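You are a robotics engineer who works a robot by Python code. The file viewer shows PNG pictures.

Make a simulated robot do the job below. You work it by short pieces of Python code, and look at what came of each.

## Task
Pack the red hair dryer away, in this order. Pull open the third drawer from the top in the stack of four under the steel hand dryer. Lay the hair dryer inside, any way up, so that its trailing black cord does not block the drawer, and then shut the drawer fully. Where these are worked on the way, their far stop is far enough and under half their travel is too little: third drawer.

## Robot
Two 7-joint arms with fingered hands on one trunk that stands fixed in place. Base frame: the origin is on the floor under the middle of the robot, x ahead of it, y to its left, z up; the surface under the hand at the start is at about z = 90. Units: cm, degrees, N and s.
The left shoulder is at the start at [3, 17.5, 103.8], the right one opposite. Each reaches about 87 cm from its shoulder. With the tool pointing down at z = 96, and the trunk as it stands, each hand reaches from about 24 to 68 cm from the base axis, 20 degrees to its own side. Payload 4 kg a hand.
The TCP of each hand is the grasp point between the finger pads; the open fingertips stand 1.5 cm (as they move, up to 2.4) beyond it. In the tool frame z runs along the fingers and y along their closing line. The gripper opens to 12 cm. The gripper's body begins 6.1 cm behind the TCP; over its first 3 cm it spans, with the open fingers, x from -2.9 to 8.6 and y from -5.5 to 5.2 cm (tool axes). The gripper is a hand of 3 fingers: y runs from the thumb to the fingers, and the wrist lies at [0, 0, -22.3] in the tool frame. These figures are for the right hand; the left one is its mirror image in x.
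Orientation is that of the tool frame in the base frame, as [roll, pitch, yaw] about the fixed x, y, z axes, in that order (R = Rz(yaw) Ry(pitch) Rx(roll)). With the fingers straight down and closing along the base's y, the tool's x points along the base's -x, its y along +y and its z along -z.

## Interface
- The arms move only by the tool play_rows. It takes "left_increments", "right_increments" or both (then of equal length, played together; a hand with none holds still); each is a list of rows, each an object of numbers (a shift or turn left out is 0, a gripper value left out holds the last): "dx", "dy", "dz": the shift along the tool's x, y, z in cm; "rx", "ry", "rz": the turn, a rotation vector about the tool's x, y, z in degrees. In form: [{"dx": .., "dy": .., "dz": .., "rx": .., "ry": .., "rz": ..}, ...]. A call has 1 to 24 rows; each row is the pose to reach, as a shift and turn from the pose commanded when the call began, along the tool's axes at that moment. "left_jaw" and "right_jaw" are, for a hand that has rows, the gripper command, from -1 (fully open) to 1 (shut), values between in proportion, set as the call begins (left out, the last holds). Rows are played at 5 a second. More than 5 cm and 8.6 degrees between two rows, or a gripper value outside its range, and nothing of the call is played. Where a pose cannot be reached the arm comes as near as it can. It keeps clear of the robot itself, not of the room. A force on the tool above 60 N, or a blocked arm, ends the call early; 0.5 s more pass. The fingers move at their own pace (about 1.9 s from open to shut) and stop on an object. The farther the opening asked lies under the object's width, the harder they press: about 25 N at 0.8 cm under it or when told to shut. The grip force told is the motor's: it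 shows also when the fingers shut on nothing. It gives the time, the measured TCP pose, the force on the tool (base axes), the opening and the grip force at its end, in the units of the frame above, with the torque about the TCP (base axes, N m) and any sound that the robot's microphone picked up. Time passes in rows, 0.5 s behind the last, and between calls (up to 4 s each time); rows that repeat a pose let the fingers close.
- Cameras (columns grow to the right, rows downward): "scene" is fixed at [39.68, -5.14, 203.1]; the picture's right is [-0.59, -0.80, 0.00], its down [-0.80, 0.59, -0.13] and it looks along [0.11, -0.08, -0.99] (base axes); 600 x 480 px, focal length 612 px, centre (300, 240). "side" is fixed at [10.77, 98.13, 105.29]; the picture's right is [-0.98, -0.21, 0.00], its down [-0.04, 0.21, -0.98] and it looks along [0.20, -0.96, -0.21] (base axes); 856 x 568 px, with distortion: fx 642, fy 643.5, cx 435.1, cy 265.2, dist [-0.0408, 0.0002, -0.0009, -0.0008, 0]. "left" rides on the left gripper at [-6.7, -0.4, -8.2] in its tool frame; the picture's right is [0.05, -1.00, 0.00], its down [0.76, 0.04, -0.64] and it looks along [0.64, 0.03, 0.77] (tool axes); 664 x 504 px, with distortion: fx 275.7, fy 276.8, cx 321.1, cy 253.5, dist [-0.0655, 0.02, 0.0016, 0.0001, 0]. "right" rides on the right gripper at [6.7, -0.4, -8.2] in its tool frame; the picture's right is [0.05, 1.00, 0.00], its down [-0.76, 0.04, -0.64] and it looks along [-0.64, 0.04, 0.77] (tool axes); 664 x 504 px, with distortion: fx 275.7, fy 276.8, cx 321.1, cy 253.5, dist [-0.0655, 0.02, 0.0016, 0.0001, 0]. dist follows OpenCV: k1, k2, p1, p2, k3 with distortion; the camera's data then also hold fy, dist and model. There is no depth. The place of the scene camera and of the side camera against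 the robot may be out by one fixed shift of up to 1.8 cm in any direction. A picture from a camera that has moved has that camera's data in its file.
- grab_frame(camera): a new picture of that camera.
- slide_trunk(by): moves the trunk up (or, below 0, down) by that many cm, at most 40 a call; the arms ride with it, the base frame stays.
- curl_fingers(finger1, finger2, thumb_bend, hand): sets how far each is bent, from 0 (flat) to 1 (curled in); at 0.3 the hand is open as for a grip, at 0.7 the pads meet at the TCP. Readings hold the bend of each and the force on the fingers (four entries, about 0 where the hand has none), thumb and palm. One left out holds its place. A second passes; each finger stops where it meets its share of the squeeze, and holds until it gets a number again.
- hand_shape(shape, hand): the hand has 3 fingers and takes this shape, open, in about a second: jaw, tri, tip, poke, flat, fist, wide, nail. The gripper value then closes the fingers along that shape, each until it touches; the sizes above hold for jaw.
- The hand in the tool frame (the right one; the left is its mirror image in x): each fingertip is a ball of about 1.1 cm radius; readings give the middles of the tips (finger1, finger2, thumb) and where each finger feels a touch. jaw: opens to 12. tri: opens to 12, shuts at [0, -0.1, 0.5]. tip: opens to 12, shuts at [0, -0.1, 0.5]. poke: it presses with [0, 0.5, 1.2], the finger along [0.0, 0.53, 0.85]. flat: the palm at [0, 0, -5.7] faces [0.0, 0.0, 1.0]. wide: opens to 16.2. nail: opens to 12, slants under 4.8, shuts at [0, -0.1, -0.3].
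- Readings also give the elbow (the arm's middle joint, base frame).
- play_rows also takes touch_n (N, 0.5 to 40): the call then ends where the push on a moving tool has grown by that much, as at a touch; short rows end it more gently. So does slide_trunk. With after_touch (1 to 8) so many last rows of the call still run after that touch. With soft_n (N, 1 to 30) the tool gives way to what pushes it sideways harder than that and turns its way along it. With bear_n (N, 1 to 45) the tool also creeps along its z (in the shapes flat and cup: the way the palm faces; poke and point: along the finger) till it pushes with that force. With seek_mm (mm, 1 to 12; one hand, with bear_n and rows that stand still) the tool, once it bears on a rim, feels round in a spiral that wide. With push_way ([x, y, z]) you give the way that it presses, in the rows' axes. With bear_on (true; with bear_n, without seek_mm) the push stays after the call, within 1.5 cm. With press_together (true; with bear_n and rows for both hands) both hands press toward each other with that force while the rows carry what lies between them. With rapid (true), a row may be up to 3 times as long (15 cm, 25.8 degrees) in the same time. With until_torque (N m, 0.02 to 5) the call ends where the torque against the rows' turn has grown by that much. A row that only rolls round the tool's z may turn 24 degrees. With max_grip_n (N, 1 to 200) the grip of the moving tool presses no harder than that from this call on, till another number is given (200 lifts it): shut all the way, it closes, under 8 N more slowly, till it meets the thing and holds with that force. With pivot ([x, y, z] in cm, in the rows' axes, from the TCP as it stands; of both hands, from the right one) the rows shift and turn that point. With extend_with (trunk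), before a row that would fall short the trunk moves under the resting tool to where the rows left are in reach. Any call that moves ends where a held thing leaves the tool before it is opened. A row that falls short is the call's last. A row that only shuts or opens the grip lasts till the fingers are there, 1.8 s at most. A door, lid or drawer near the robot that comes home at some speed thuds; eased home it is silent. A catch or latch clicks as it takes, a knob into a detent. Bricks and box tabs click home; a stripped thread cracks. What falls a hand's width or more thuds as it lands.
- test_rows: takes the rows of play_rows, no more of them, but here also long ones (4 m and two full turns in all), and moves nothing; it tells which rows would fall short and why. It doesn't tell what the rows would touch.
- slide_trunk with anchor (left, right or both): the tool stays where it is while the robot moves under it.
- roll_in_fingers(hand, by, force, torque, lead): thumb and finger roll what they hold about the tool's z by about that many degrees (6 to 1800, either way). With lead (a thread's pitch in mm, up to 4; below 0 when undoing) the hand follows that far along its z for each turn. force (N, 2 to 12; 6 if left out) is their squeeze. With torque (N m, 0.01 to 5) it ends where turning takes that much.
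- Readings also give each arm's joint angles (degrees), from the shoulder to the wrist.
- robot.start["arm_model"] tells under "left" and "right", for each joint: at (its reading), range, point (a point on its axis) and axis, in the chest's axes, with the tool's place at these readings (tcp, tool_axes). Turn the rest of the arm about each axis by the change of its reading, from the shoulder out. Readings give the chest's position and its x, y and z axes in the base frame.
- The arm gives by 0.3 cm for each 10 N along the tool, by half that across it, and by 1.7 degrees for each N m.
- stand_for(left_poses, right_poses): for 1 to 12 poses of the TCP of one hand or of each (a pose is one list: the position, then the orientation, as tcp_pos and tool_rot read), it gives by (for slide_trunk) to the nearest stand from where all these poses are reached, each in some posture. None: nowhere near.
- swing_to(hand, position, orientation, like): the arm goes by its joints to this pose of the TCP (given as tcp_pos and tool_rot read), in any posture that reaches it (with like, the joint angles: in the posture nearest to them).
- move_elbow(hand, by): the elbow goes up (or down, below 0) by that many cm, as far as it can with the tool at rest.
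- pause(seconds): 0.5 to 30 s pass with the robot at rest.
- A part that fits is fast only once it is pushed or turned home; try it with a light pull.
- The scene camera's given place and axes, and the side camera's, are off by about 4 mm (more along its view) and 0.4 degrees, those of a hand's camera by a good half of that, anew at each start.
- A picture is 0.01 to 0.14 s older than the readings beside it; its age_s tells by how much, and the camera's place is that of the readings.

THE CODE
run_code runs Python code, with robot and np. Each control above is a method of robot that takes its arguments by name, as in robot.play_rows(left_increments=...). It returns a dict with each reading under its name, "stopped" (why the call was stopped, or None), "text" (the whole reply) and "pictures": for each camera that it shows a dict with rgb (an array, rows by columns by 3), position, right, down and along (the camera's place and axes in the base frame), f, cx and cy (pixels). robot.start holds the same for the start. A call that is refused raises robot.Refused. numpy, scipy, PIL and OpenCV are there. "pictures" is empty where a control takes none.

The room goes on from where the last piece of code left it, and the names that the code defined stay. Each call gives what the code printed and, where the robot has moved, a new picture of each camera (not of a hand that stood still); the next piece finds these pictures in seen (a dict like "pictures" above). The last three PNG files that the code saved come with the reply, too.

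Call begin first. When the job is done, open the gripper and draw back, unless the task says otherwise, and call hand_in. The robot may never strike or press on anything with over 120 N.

Request:
begin()

```text
The code runs in /workdir/runs/start0.
clock: 0.0
left_tcp_pos: [51.11, 7.7, 117.66]
left_tool_rot: [180.0, 0.1, 180.0]
left_wrist_force: [0.1, -0.4, 0.1]
left_moment: [0.0, 0.04, 0.01]
left_width: 11.96
left_grasp_force: 0.1
left_shape: jaw
left_bend: [0.3, 0.3, 0.3]
left_finger forces: [0.0, 0.0, 0.0, 0.0, 0.0, 0.1]
left_fingertips: [[-1.6, 7.16, 0.54], [1.48, 7.18, 0.57], [0.0, -7.24, 0.36]]
left_joint angles: [-28.9, 35.5, -10.0, 51.3, -13.2, 100.6, 108.7]
left_elbow: [22.66, 16.62, 130.53]
right_tcp_pos: [44.73, -32.05, 117.61]
right_tool_rot: [-180.0, 0.0, -180.0]
right_wrist_force: [-0.4, 0.3, 0.6]
right_moment: [0.01, -0.02, -0.02]
right_width: 12.0
right_grasp_force: 0.1
right_shape: jaw
right_bend: [0.3, 0.3, 0.3]
right_finger forces: [0.1, 0.0, 0.0, 0.0, 0.0, 0.0]
right_fingertips: [[1.55, 7.0, 0.52], [-1.49, 7.04, 0.48], [0.0, -7.21, 0.29]]
right_joint angles: [8.1, 14.9, 8.7, 67.6, -22.5, 97.2, -92.6]
right_elbow: [14.83, -29.19, 132.96]
trunk travel left (down, up): [-10.0, 44.0]
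chest position: [0.02, -0.04, 103.72]
chest axes: [[1.0, 0.0002, -0.0004], [-0.0002, 1.0, 0.0], [0.0004, 0.0, 1.0]]
at 0 s; pictures: scene, right, left, side
```

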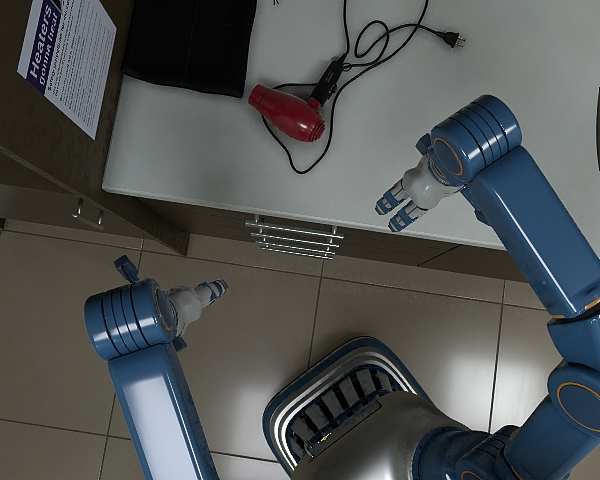

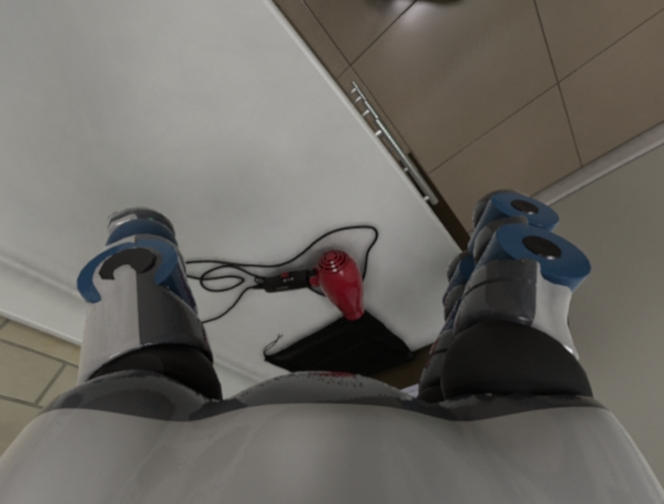

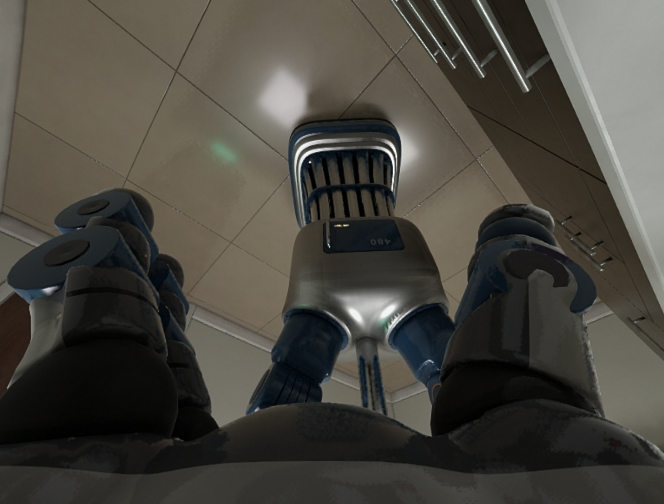

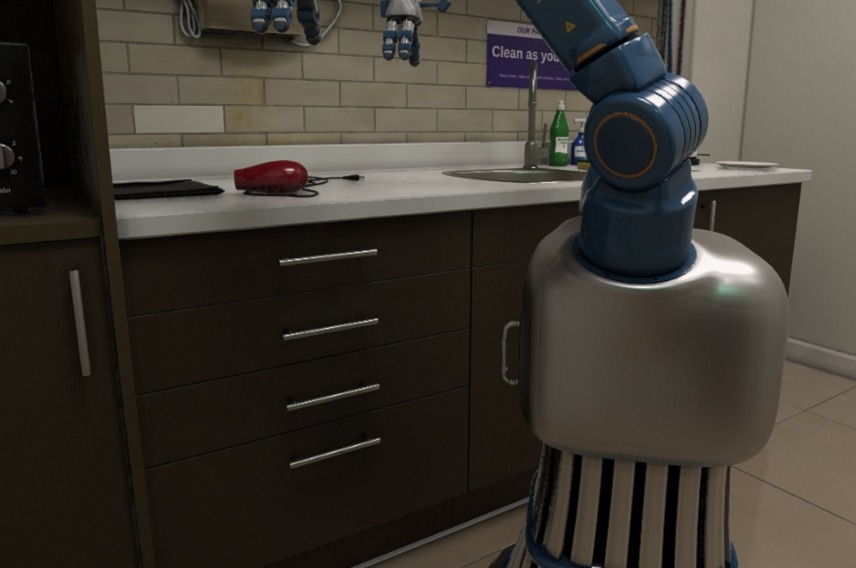

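```python
import numpy as np, cv2, json
from PIL import Image
from scipy.spatial.transform import Rotation as Rot
S=robot.start
print(S.keys())
for k,v in S['pictures'].items():
    print(k,{a:(b if a!='rgb' else b.shape) for a,b in v.items()})
print(S['arm_model'])
def save(name,rgb,box=None,s=1):
    im=Image.fromarray(np.asarray(rgb).astype(np.uint8))
    if box: im=im.crop(box)
    if s!=1: im=im.resize((int(im.width*s),int(im.height*s)),Image.LANCZOS)
    im.save(name)
P0=S['pictures']
save('a.png',P0['scene']['rgb'],(200,0,500,280),4)
save('b.png',P0['side']['rgb'],(100,130,530,568),2.5)
save('c.png',P0['right']['rgb'],(160,180,460,400),4)
```

```text
dict_keys(['stopped', 'text', 'clock', 'left_tcp_pos', 'left_tool_rot', 'left_wrist_force', 'left_moment', 'left_width', 'left_grasp_force', 'left_shape', 'left_bend', 'left_finger forces', 'left_fingertips', 'left_joint angles', 'left_elbow', 'right_tcp_pos', 'right_tool_rot', 'right_wrist_force', 'right_moment', 'right_width', 'right_grasp_force', 'right_shape', 'right_bend', 'right_finger forces', 'right_fingertips', 'right_joint angles', 'right_elbow', 'trunk travel left (down, up)', 'chest position', 'chest axes', 'pictures', 'arm_model'])
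scene {'position': array([ 39.68,  -5.14, 203.1 ]), 'right': array([-0.5935, -0.8048,  0.    ]), 'down': array([-0.7978,  0.5883, -0.1322]), 'along': array([ 0.1064, -0.0784, -0.9912]), 'f': 612.5, 'cx': 300.0, 'cy': 240.0, 'age_s': 0.045, 'rgb': (480, 600, 3)}
right {'position': array([ 38.41, -32.24, 125.93]), 'right': array([-5.390e-02,  9.985e-01,  6.000e-04]), 'down': array([0.7655, 0.041 , 0.642 ]), 'along': array([ 0.6411,  0.035 , -0.7667]), 'f': 275.7, 'cx': 321.1, 'cy': 253.5, 'fy': 276.8, 'dist': array([-0.0655,  0.02  ,  0.0016,  0.0001,  0.    ]), 'model': 'radial', 'age_s': 0.021, 'rgb': (504, 664, 3)}
left {'position': array([ 57.66,   7.43, 125.91]), 'right': array([-0.0539, -0.9986, -0.0012]), 'down': array([-0.7638,  0.0404,  0.6442]), 'along': array([-0.6432,  0.0356, -0.7649]), 'f': 275.7, 'cx': 321.1, 'cy': 253.5, 'fy': 276.8, 'dist': array([-0.0655,  0.02  ,  0.0016,  0.0001,  0.    ]), 'model': 'radial', 'age_s': 0.026, 'rgb': (504, 664, 3)}
side {'position': array([ 10.77,  98.13, 105.29]), 'right': array([-0.9785, -0.2064,  0.    ]), 'down': array([-0.044 ,  0.2088, -0.977 ]), 'along': array([ 0.2016, -0.9559, -0.2134]), 'f': 642.0, 'cx': 435.1, 'cy': 265.2, 'fy': 643.5, 'dist': array([-0.0408,  0.0002, -0.0009, -0.0008,  0.    ]), 'model': 'radial', 'age_s': 0.026, 'rgb': (568, 856, 3)}
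{'left': {'at': [-28.89, 35.46, -10.03, 51.25, -13.18, 100.55, 108.7], 'range': [[-129.0, 129.0], [-84.0, 118.0], [-147.0, 147.0], [2.0, 147.0], [-164.0, 164.0], [-115.0, 115.0], [-172.0, 172.0]], 'point': [[2.97, 12.02, -15.01], [2.96, 17.5, 0.02], [8.03, 17.66, 8.62], [22.69, 16.53, 27.05], [31.49, 14.42, 32.3], [50.95, 7.84, 36.14], [50.95, 7.84, 29.14]], 'axis': [[-0.0004, 0.3429, 0.9394], [0.4833, 0.8224, -0.3001], [-0.5077, -0.016, -0.8614], [0.3516, 0.9089, -0.2241], [-0.9312, 0.3149, -0.1837], [0.3204, 0.9473, 0.0001], [-0.0006, 0.0001, 1.0]], 'slides': [False, False, False, False, False, False, False], 'tcp': [50.96, 7.84, 13.88], 'tool_axes': [[-1.0, -0.0003, -0.0006], [-0.0003, 1.0, -0.0001], [0.0006, -0.0001, -1.0]]}, 'right': {'at': [8.06, 14.88, 8.68, 67.65, -22.45, 97.18, -92.61], 'range': [[-129.0, 129.0], [-84.0, 118.0], [-147.0, 147.0], [2.0, 147.0], [-164.0, 164.0], [-115.0, 115.0], [-172.0, 172.0]], 'point': [[2.97, -12.01, -15.01], [2.96, -17.5, 0.02], [5.5, -21.14, 8.96], [14.89, -29.29, 28.99], [24.15, -31.08, 33.52], [44.86, -32.02, 36.14], [44.86, -32.02, 29.14]], 'axis': [[0.0004, 0.3429, -0.9394], [0.14, 0.9301, 0.3396], [0.2538, -0.3652, 0.8957], [-0.006, 0.9254, 0.379], [0.9911, -0.0449, 0.1254], [0.0453, 0.999, 0.0001], [0.0004, 0.0001, -1.0]], 'slides': [False, False, False, False, False, False, False], 'tcp': [44.87, -32.02, 13.88], 'tool_axes': [[-1.0, -0.0003, -0.0004], [-0.0003, 1.0, 0.0001], [0.0004, 0.0001, -1.0]]}}
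at 0 s; pictures: a.png, b.png, c.png
```

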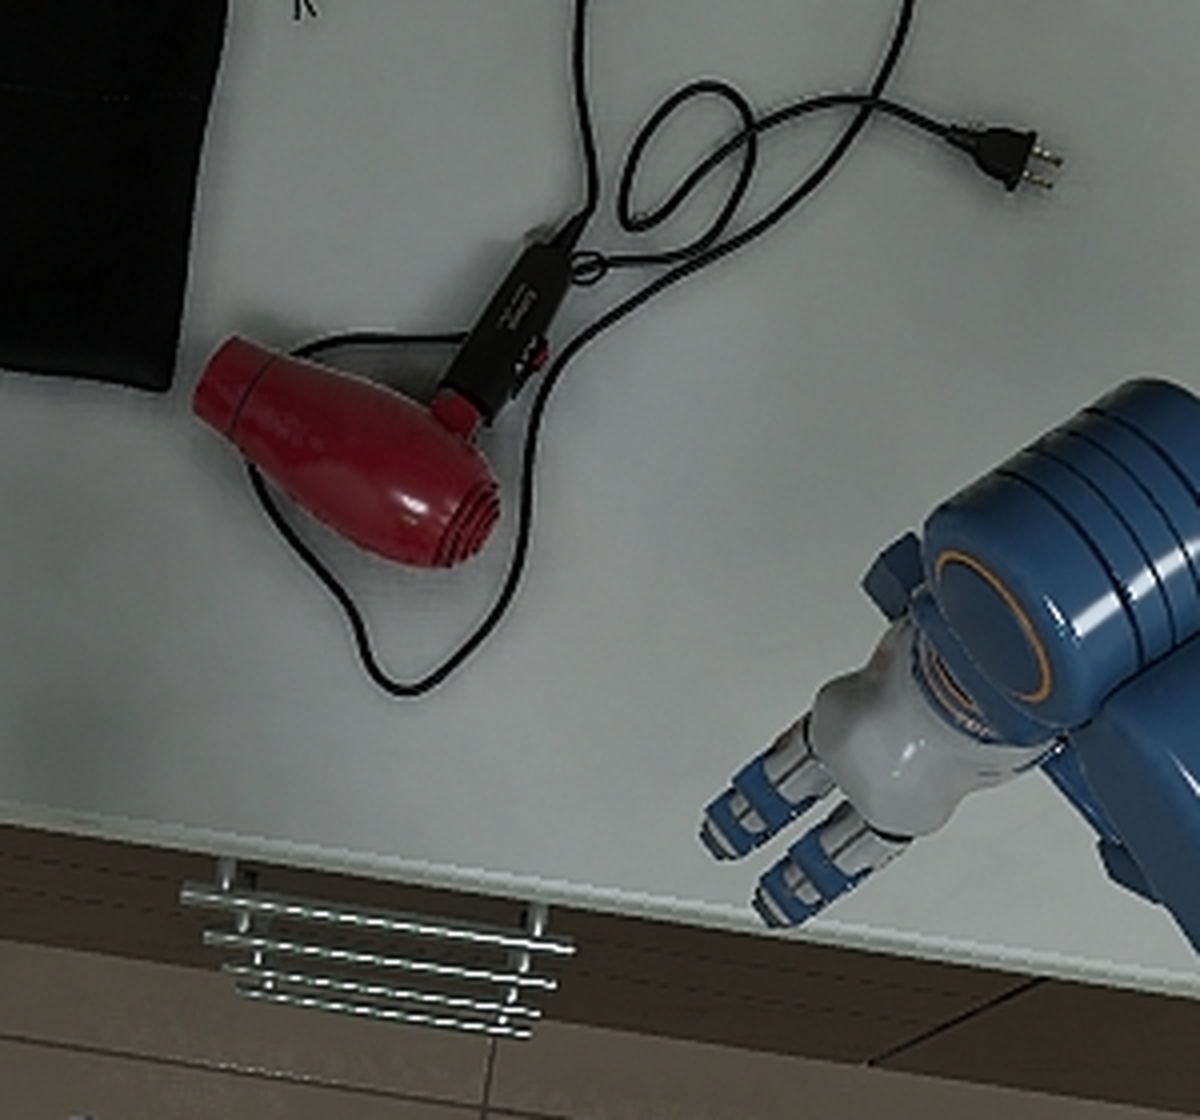

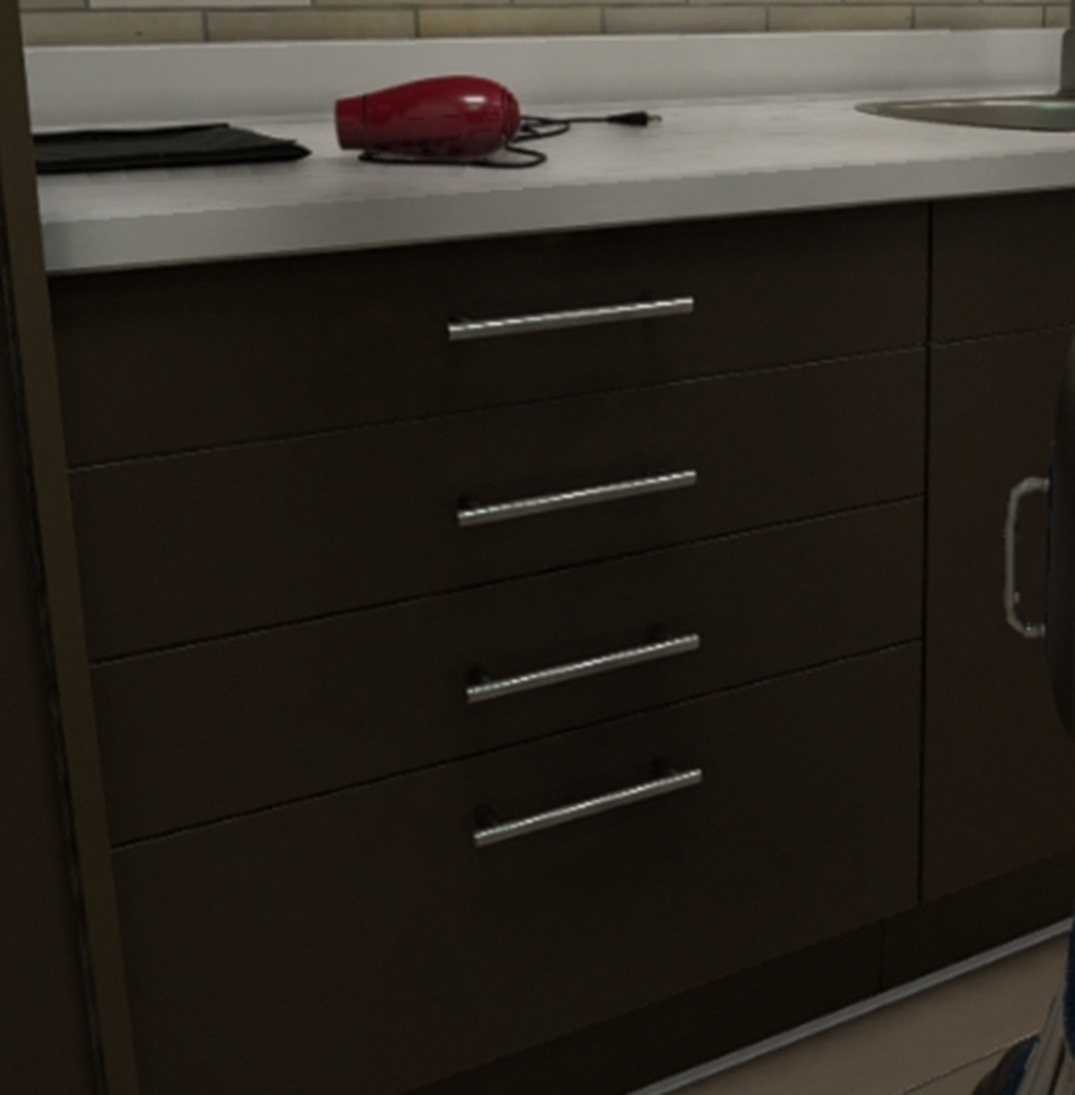

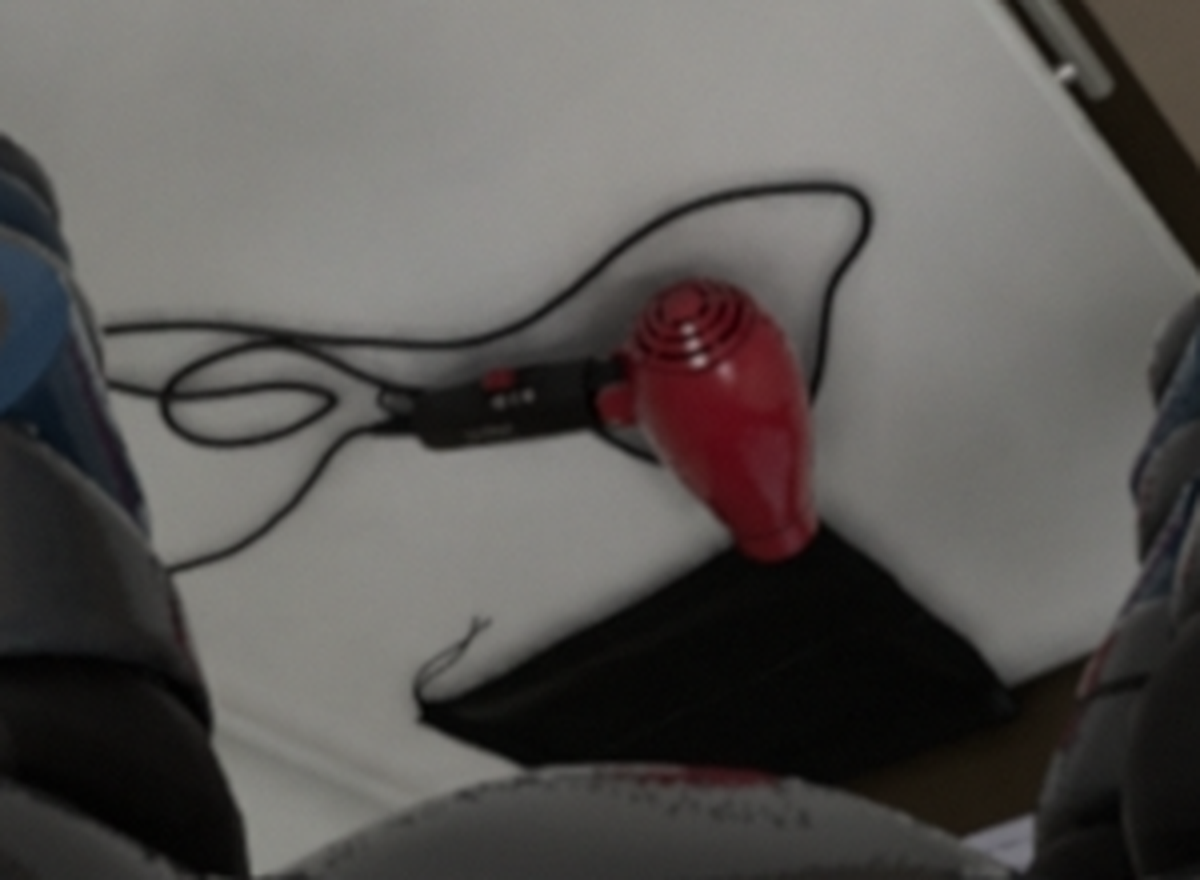

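```python
def ray(c,u,v):
    K=np.array([[c['f'],0,c['cx']],[0,c.get('fy',c['f']),c['cy']],[0,0,1.]])
    d=np.asarray(c.get('dist',np.zeros(5)),float)
    p=cv2.undistortPointsIter(np.array([[[u,v]]],float),K,d,None,None,(cv2.TERM_CRITERIA_COUNT|cv2.TERM_CRITERIA_EPS,100,1e-9))[0,0]
    r=np.asarray(c['right'])*p[0]+np.asarray(c['down'])*p[1]+np.asarray(c['along'])
    return np.asarray(c['position'],float),r/np.linalg.norm(r)
def onz(c,u,v,z):
    o,r=ray(c,u,v); return o+r*(z-o[2])/r[2]
def tri(*obs):
    A=np.zeros((3,3));b=np.zeros(3);rs=[]
    for c,u,v in obs:
        o,r=ray(c,u,v);M=np.eye(3)-np.outer(r,r);A+=M;b+=M@o;rs.append((o,M))
    p=np.linalg.solve(A,b)
    return p,[round(float(np.linalg.norm(M@(p-o))),2) for o,M in rs]
def proj(c,P):
    P=np.atleast_2d(np.asarray(P,float))-np.asarray(c['position'])
    X=np.stack([P@np.asarray(c['right']),P@np.asarray(c['down']),P@np.asarray(c['along'])],1)
    K=np.array([[c['f'],0,c['cx']],[0,c.get('fy',c['f']),c['cy']],[0,0,1.]])
    d=np.asarray(c.get('dist',np.zeros(5)),float)
    return cv2.projectPoints(X,np.zeros(3),np.zeros(3),K,d)[0][:,0]
np.set_printoptions(precision=2,suppress=True,linewidth=160)
sc,sd,rc,lc=P0['scene'],P0['side'],P0['right'],P0['left']
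A=lambda x,y:(sc,200+x/4,y/4)
B=lambda x,y:(sd,100+x/2.5,130+y/2.5)
C=lambda x,y:(rc,160+x/4,180+y/4)
H=[]
for (a,b) in [((182,893),(450,331)),((575,948),(692,303)),((205,937),(460,518)),((556,986),(695,477)),((224,968),(469,694)),((541,1014),(698,641)),((238,992),(476,839)),((530,1034),(701,775))]:
    p,e=tri(A(*a),B(*b));print(p,e);H.append(p)
print('plug',tri(A(1000,160),B(630,119)))
print('nozzle',tri(A(212,378),B(338,124),C(778,548)))
print('back',tri(A(490,530),B(520,112),C(690,300)))
print('handle end',tri(A(556,250),C(420,420)))
print('cord bend',tri(A(405,692),C(865,200),B(546,158)))
print('pouch corner',tri(A(168,388),B(310,153)))
for p in [(104,190),(200,203),(300,220),(500,248)]:
    print(onz(sc,*p,90))
```

```text
[62.09 -7.97 80.81] [0.0, 0.0]
[ 48.05 -22.29  80.72] [0.02, 0.02]
[61.97 -7.86 66.55] [0.07, 0.07]
[ 48.   -22.13  66.33] [0.03, 0.03]
[62.04 -7.94 52.3 ] [0.1, 0.1]
[ 48.02 -22.11  52.06] [0.04, 0.04]
[62.07 -7.95 39.96] [0.19, 0.19]
[ 48.03 -22.09  39.84] [0.01, 0.01]
plug (array([ 65.78, -59.88,  92.04]), [0.15, 0.15])
nozzle (array([ 78.71, -23.41,  94.49]), [0.66, 0.19, 0.75])
back (array([ 64.75, -28.92,  94.93]), [0.18, 0.17, 0.26])
handle end (array([ 74.69, -40.24,  91.88]), [0.06, 0.06])
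cord bend (array([ 61.06, -22.33,  92.13]), [0.92, 0.65, 1.03])
pouch corner (array([ 80.05, -21.25,  92.1 ]), [0.05, 0.05])
[81.38  9.99 90.  ]
[68.61 -3.13 90.  ]
[ 54.86 -16.33  90.  ]
[ 28.54 -43.13  90.  ]
at 0 s; pictures: none, as the robot has not moved
```

```python
O=np.array([55.03,-15.03,0]); V=np.array([0.7035,0.7107,0]); U=np.array([-0.7107,0.7035,0]); Z=np.array([0,0,1.])
def toC(p): 
    p=np.asarray(p,float)-O; return np.stack([p@U,p@V,p@Z],-1)
def toB(u,v,z): return O+U*u+V*v+Z*z
def onu(c,x,y,u):
    o,r=ray(c,x,y); t=(u-(o-O)@U)/(r@U); return o+r*t
for h in H: print(toC(h))
print('robot',toC([0,0,0]))
for p in [(104,190),(200,203),(300,220),(500,248)]:
    print('edge',toC(onz(sc,*p,91)))
for uu in (-3,-4):
  print(uu)
  for p in [(68,468),(92,663),(110,850),(928,345),(925,495),(922,640),(920,900),(930,203),(45,275),(45,222)]:
    print(p,toC(onu(*B(*p),uu)))
print('post',toC(tri(A(248,882),B(470,500))[0]))
for n,p in [('plug',[ 65.78, -59.88,  92.04]),('nozzle',[ 78.71, -23.41,  94.49]),('back',[ 64.75, -28.92,  94.93]),('hend',[ 74.69, -40.24,  91.88]),('bend',[ 61.06, -22.33,  92.13])]: print(n,toC(p))
# base corners in scene picture
for p in [(358,335),(385,345),(430,400),(265,400),(262,420),(285,478)]:
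    print(p,[onz(sc,*p,z) for z in (10,25)])
def bright(rgb,g=0.55): return (255*(np.asarray(rgb)/255.)**g).astype(np.uint8)
save('a.png',bright(sd['rgb']),None,1.6)
save('b.png',bright(sc['rgb']),None,2)
save('c.png',bright(lc['rgb']),None,2)
```

```text
[-0.06  9.98 80.81]
[ -0.15 -10.07  80.72]
[ 0.12  9.98 66.55]
[  0.   -10.    66.33]
[ 0.    9.97 52.3 ]
[ 0.   -9.96 52.06]
[-0.02  9.99 39.96]
[ 0.01 -9.94 39.84]
robot [ 49.68 -28.03   0.  ]
edge [-0.96 35.96 91.  ]
edge [-1.11 17.82 91.  ]
edge [-0.63 -1.07 91.  ]
edge [ -0.77 -38.3   91.  ]
-3
(68, 468) [-3.   36.05 73.95]
(92, 663) [-3.   35.91 59.88]
(110, 850) [-3.   36.16 45.64]
(928, 345) [ -3.   -35.68  73.62]
(925, 495) [ -3.   -35.55  59.45]
(922, 640) [ -3.   -35.42  45.14]
(920, 900) [ -3.   -35.61  17.65]
(930, 203) [ -3.   -35.71  86.53]
(45, 275) [-3.   36.19 87.09]
(45, 222) [-3.   35.86 90.55]
-4
(68, 468) [-4.   35.93 73.67]
(92, 663) [-4.   35.79 59.48]
(110, 850) [-4.   36.04 45.12]
(928, 345) [ -4.   -36.42  73.35]
(925, 495) [ -4.   -36.29  59.04]
(922, 640) [ -4.   -36.16  44.62]
(920, 900) [ -4.   -36.35  16.88]
(930, 203) [ -4.   -36.45  86.37]
(45, 275) [-4.   36.07 86.93]
(45, 222) [-4.   35.74 90.42]
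post [-3.28  7.98 66.68]
plug [-39.19 -24.31  92.04]
nozzle [-22.72  10.7   94.49]
back [-16.68  -3.03  94.93]
hend [-31.71  -4.09  91.88]
bend [-9.42 -0.95 92.13]
(358, 335) [array([ 25.64, -17.23,  10.  ]), array([ 26.73, -16.29,  25.  ])]
(385, 345) [array([ 18.21, -22.14,  10.  ]), array([ 19.88, -20.82,  25.  ])]
(430, 400) [array([ -3.24, -23.13,  10.  ]), array([  0.1 , -21.73,  25.  ])]
(265, 400) [array([26.86, 17.69, 10.  ]), array([27.86, 15.92, 25.  ])]
(262, 420) [array([22.58, 21.93, 10.  ]), array([23.91, 19.83, 25.  ])]
(285, 478) [array([ 4.66, 26.33, 10.  ]), array([ 7.38, 23.88, 25.  ])]
at 0 s; pictures: a.png, b.png, c.png
```

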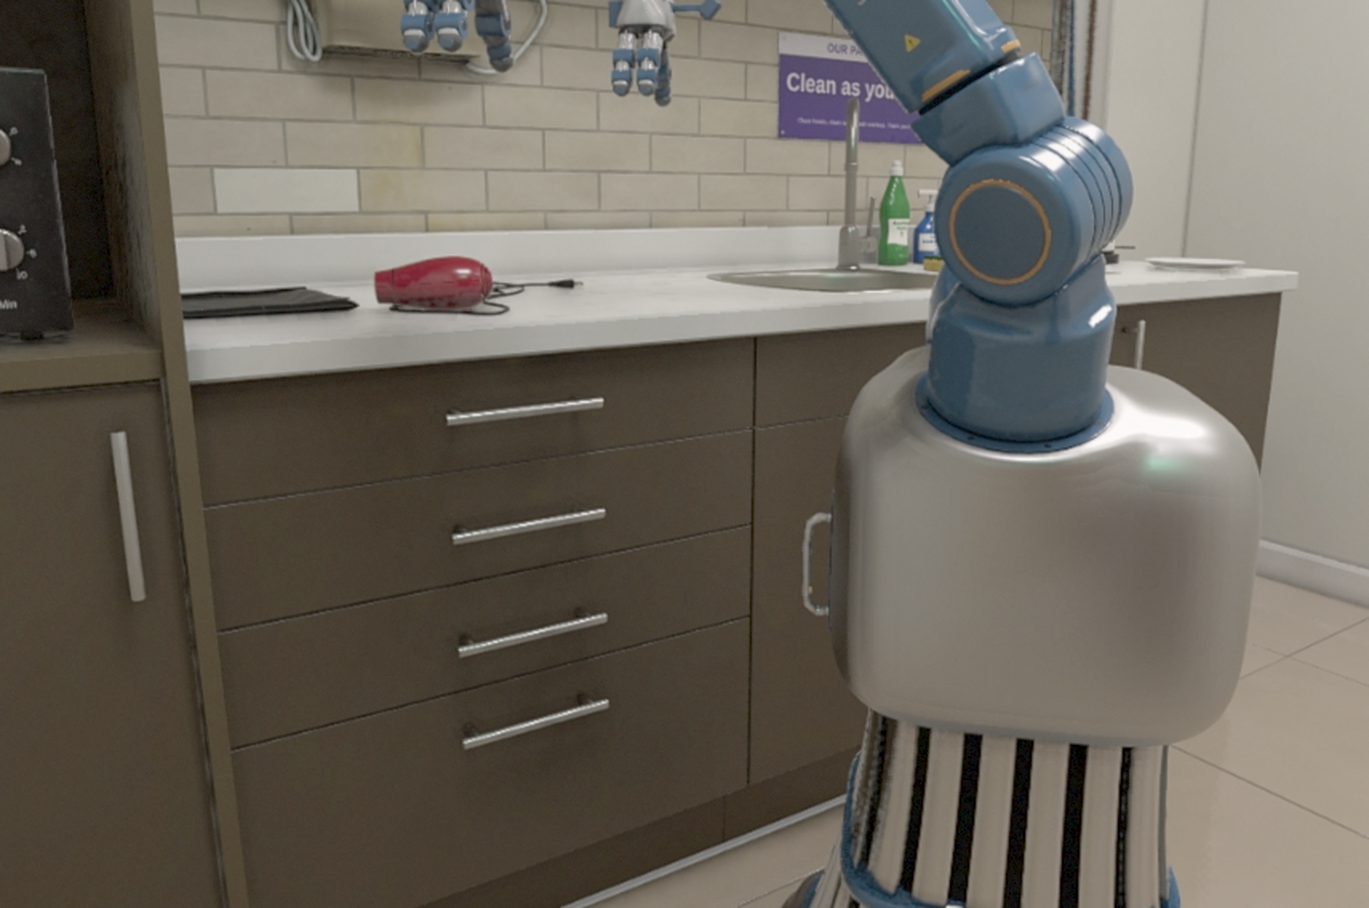

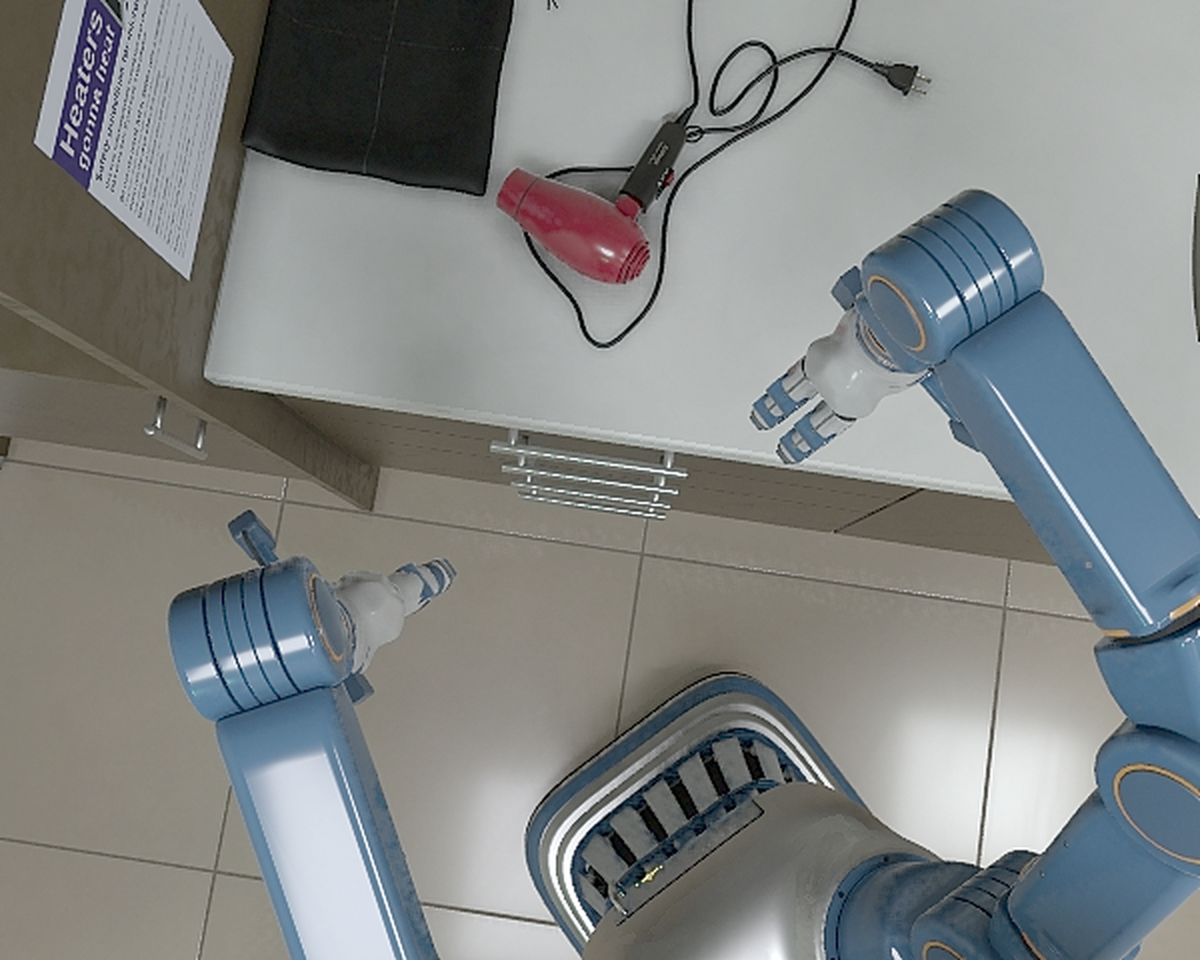

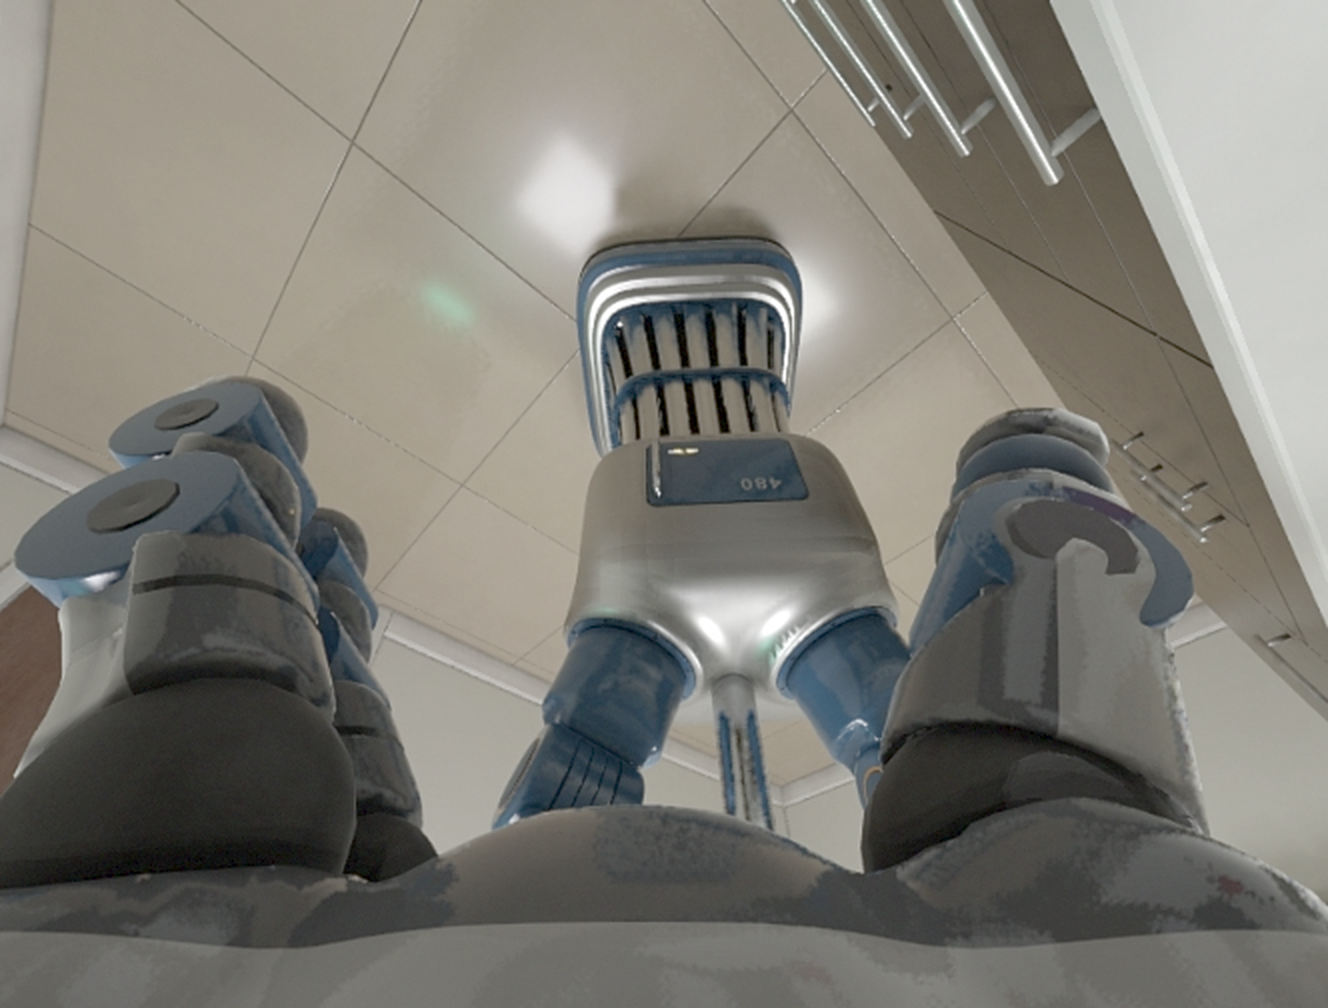

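```python
last=dict(S)
def upd(r):
    for k,v in r.items():
        if k!='pictures': last[k]=v
    return r
def pose(h):
    return np.array(last[h+'_tcp_pos'],float), Rot.from_euler('xyz',last[h+'_tool_rot'],degrees=True).as_matrix()
def eul(R): return Rot.from_matrix(R).as_euler('xyz',degrees=True)
def mkrows(h,wps,step=3.0,astep=6.0,start=None):
    p0,R0=start if start is not None else pose(h); pc,Rc=p0,R0; rows=[]
    for p,R in wps:
        p=np.asarray(p,float); R=Rc if R is None else R
        rv=Rot.from_matrix(Rc.T@R).as_rotvec()
        n=max(1,int(np.ceil(max(np.linalg.norm(p-pc)/step,np.degrees(np.linalg.norm(rv))/astep)-1e-6)))
        for i in range(1,n+1):
            pi=pc+(p-pc)*i/n; Ri=Rc@Rot.from_rotvec(rv*i/n).as_matrix()
            d=R0.T@(pi-p0); w=np.degrees(Rot.from_matrix(R0.T@Ri).as_rotvec())
            rows.append(dict(dx=float(d[0]),dy=float(d[1]),dz=float(d[2]),rx=float(w[0]),ry=float(w[1]),rz=float(w[2])))
        pc,Rc=p,R
    return rows
def status(h):
    p,R=pose(h)
    f=np.array(last[h+'_wrist_force'])
    print(h,'C',toC(p),'rot',last[h+'_tool_rot'],'F(uvz)',np.array([f@U,f@V,f[2]]),'M',last[h+'_moment'],'w',last[h+'_width'],'g',last[h+'_grasp_force'],'elbowC',toC(last[h+'_elbow']),'q',last[h+'_joint angles'],'stop',last['stopped'])
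def move(h,p,R=None,step=3.0,astep=6.0,jaw=None,hold=0,quiet=False,**kw):
    p=np.asarray(p,float)
    if R is None: R=pose(h)[1]
    for it in range(6):
        rows=mkrows(h,[(p,R)],step,astep); done=len(rows)+hold<=24
        rows=(rows+[rows[-1]]*hold)[:24]
        a={h+'_increments':rows}
        if jaw is not None: a[h+'_jaw']=jaw
        r=upd(robot.play_rows(**a,**kw))
        if r['stopped'] or done: break
    if not quiet: status(h)
    return r
def test(h,wps,step=8,astep=15):
    rows=mkrows(h,wps,step,astep)
    r=robot.test_rows(**{h+'_increments':rows}); print(len(rows),r['text']); return r
def RC(x,z):
    # tool axes given in cabinet components (u,v,z)
    x=x[0]*U+x[1]*V+x[2]*Z; z=z[0]*U+z[1]*V+z[2]*Z
    z=z/np.linalg.norm(z); x=x-z*(x@z); x=x/np.linalg.norm(x)
    return np.stack([x,np.cross(z,x),z],1)
Rd=RC((1,0,0),(0,0,-1))
test('right',[(toB(-16,-12,120),Rd)])
r=upd(robot.hand_shape(shape='wide',hand='right'))
r=move('right',toB(-16,-12,120),Rd)
print(r['text'])
```

```text
3 right hand would fall short: row 2, 3 (row 2: joint 6 at its end (1 is at the shoulder); short by 1.2 cm and 4.0 degrees; the last pose is in reach with the trunk moved by 10.0 cm; with extend_with the robot looks for a place from which the rows are in reach)
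right fingertips at the last pose, as now bent (base frame): [[62.0, -28.7, 119.6], [64.1, -30.9, 119.6], [53.1, -39.9, 119.8]]
right C [-11.4  -14.86 118.95] rot [179.9, 0.2, 153.4] F(uvz) [-0.42 -0.28 -0.6 ] M [0.01, -0.03, 0.01] w 16.17 g 0.1 elbowC [ 11.71 -27.94 124.98] q [3.5, 40.4, 3.7, 21.5, -25.0, 115.5, -75.6] stop None
clock: 2.4
left_tcp_pos: [51.06, 7.67, 117.69]
left_tool_rot: [180.0, 0.1, 180.0]
left_wrist_force: [-0.7, 0.2, -0.5]
left_moment: [0.01, 0.02, -0.02]
left_width: 11.96
left_grasp_force: 0.2
left_shape: jaw
left_bend: [0.3, 0.3, 0.3]
left_finger forces: [0.1, 0.0, 0.0, 0.1, 0.0, 0.0]
left_fingertips: [[-1.6, 7.16, 0.54], [1.48, 7.18, 0.57], [0.0, -7.24, 0.36]]
left_joint angles: [-28.9, 35.5, -10.0, 51.2, -13.2, 100.6, 108.7]
left_elbow: [22.66, 16.62, 130.53]
right_tcp_pos: [52.68, -33.61, 118.95]
right_tool_rot: [179.9, 0.2, 153.4]
right_wrist_force: [0.1, -0.5, -0.6]
right_moment: [0.01, -0.03, 0.01]
right_width: 16.17
right_grasp_force: 0.1
right_shape: wide
right_bend: [0.0, 0.0, 0.0]
right_finger forces: [0.1, 0.0, 0.0, 0.0, 0.1, 0.0]
right_fingertips: [[1.42, 9.0, -0.83], [-1.47, 9.07, -0.91], [0.03, -9.12, -1.22]]
right_joint angles: [3.5, 40.4, 3.7, 21.5, -25.0, 115.5, -75.6]
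right_elbow: [27.05, -26.65, 124.98]
right hand out of reach, approached as far as the arm can: row 5 (row 5: joint 6 at its end (1 is at the shoulder); short by 0.4 cm and 1.0 degrees)
right joints allow a turn about the tool's z of: [250.0, -100.0]
trunk travel left (down, up): [-10.0, 44.0]
chest position: [-0.01, -0.04, 103.72]
chest axes: [[1.0, 0.0002, -0.0001], [-0.0002, 1.0, 0.0], [0.0001, 0.0, 1.0]]
at 2 s; pictures: scene, right, side
```

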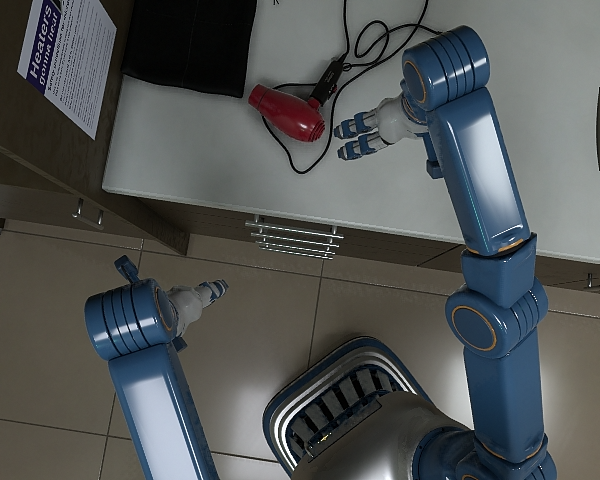

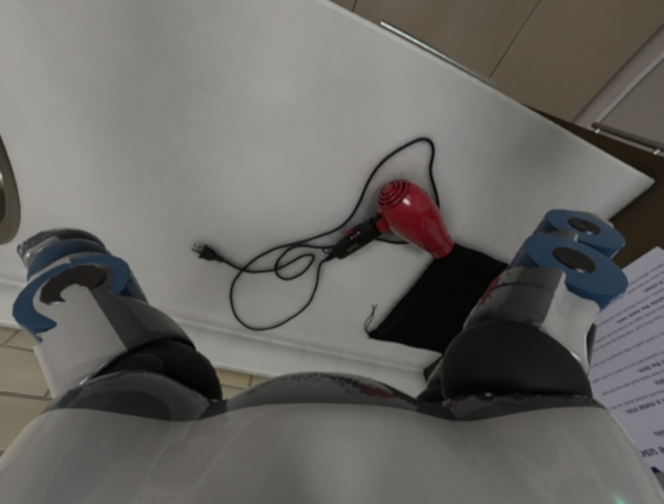

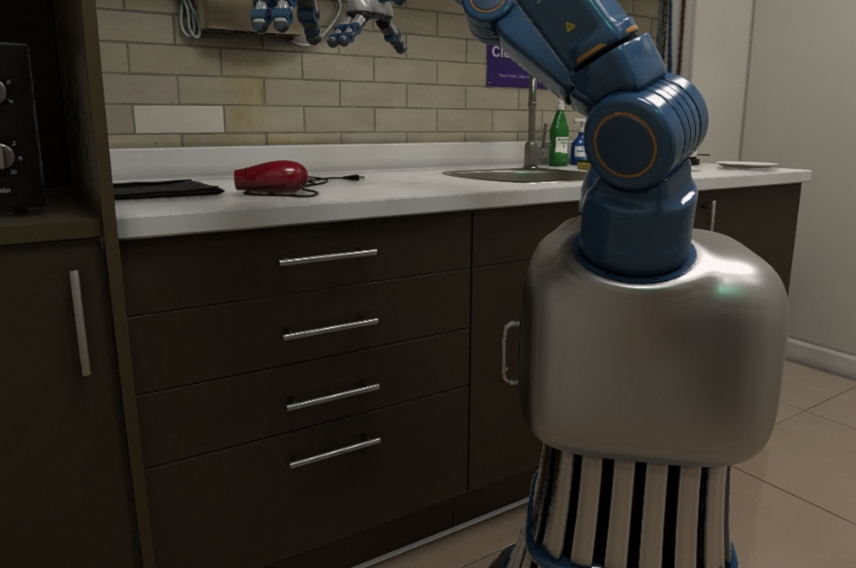

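```python
P1=seen
def ortho(c,z,ur,vr,s=12):
    us=np.arange(ur[0],ur[1],1/s); vs=np.arange(vr[1],vr[0],-1/s)
    uu,vv=np.meshgrid(us,vs,indexing='ij')
    P=O+uu[...,None]*U+vv[...,None]*V+z*Z
    q=proj(c,P.reshape(-1,3)).reshape(*uu.shape,2).astype(np.float32)
    im=cv2.remap(bright(c['rgb'],0.7),q[...,0],q[...,1],cv2.INTER_CUBIC)
    im=np.ascontiguousarray(im)
    for u in range(int(np.ceil(ur[0]/10))*10,int(ur[1])+1,10):
        y=int((u-ur[0])*s); cv2.line(im,(0,y),(im.shape[1],y),(0,160,255),1); cv2.putText(im,f'u{u}',(2,y-2),0,0.45,(255,255,0),1)
    for v in range(int(np.ceil(vr[0]/10))*10,int(vr[1])+1,10):
        x=int((vr[1]-v)*s); cv2.line(im,(x,0),(x,im.shape[0]),(0,160,255),1); cv2.putText(im,f'v{v}',(x+2,12),0,0.45,(255,255,0),1)
    return im
save('a.png',ortho(P1['right'],91,(-70,5),(-40,40)))
save('b.png',ortho(P0['scene'],91,(-70,5),(-40,40)))
AM=S['arm_model']
def fk(h,q,chest_z=None,all=False):
    m=AM[h]; R=np.eye(3); t=np.zeros(3); pts=[]
    for i in range(7):
        a=np.array(m['axis'][i]); a=a/np.linalg.norm(a); p=np.array(m['point'][i])
        pts.append(R@p+t)
        Ri=Rot.from_rotvec(a*np.radians(q[i]-m['at'][i])).as_matrix()
        t=R@(p-Ri@p)+t; R=R@Ri
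    c=np.array([0,-0.04,last['chest position'][2] if chest_z is None else chest_z])
    p=R@np.array(m['tcp'])+t+c; Rt=R@np.array(m['tool_axes']).T
    return (p,Rt,np.array(pts)+c) if all else (p,Rt)
print(fk('right',last['right_joint angles'],all=True),pose('right'))
```

```text
(array([ 52.66, -33.63, 118.92]), array([[-0.89,  0.45,  0.  ],
       [ 0.45,  0.89,  0.  ],
       [-0.  ,  0.  , -1.  ]]), array([[  2.97, -12.05,  88.71],
       [  2.96, -17.54, 103.74],
       [  9.42, -20.51, 110.75],
       [ 27.22, -26.61, 124.94],
       [ 34.18, -29.66, 132.14],
       [ 52.6 , -33.63, 141.18],
       [ 52.61, -33.63, 134.18]])) (array([ 52.68, -33.61, 118.95]), array([[-0.89,  0.45,  0.  ],
       [ 0.45,  0.89, -0.  ],
       [-0.  ,  0.  , -1.  ]]))
at 2 s; pictures: a.png, b.png
```

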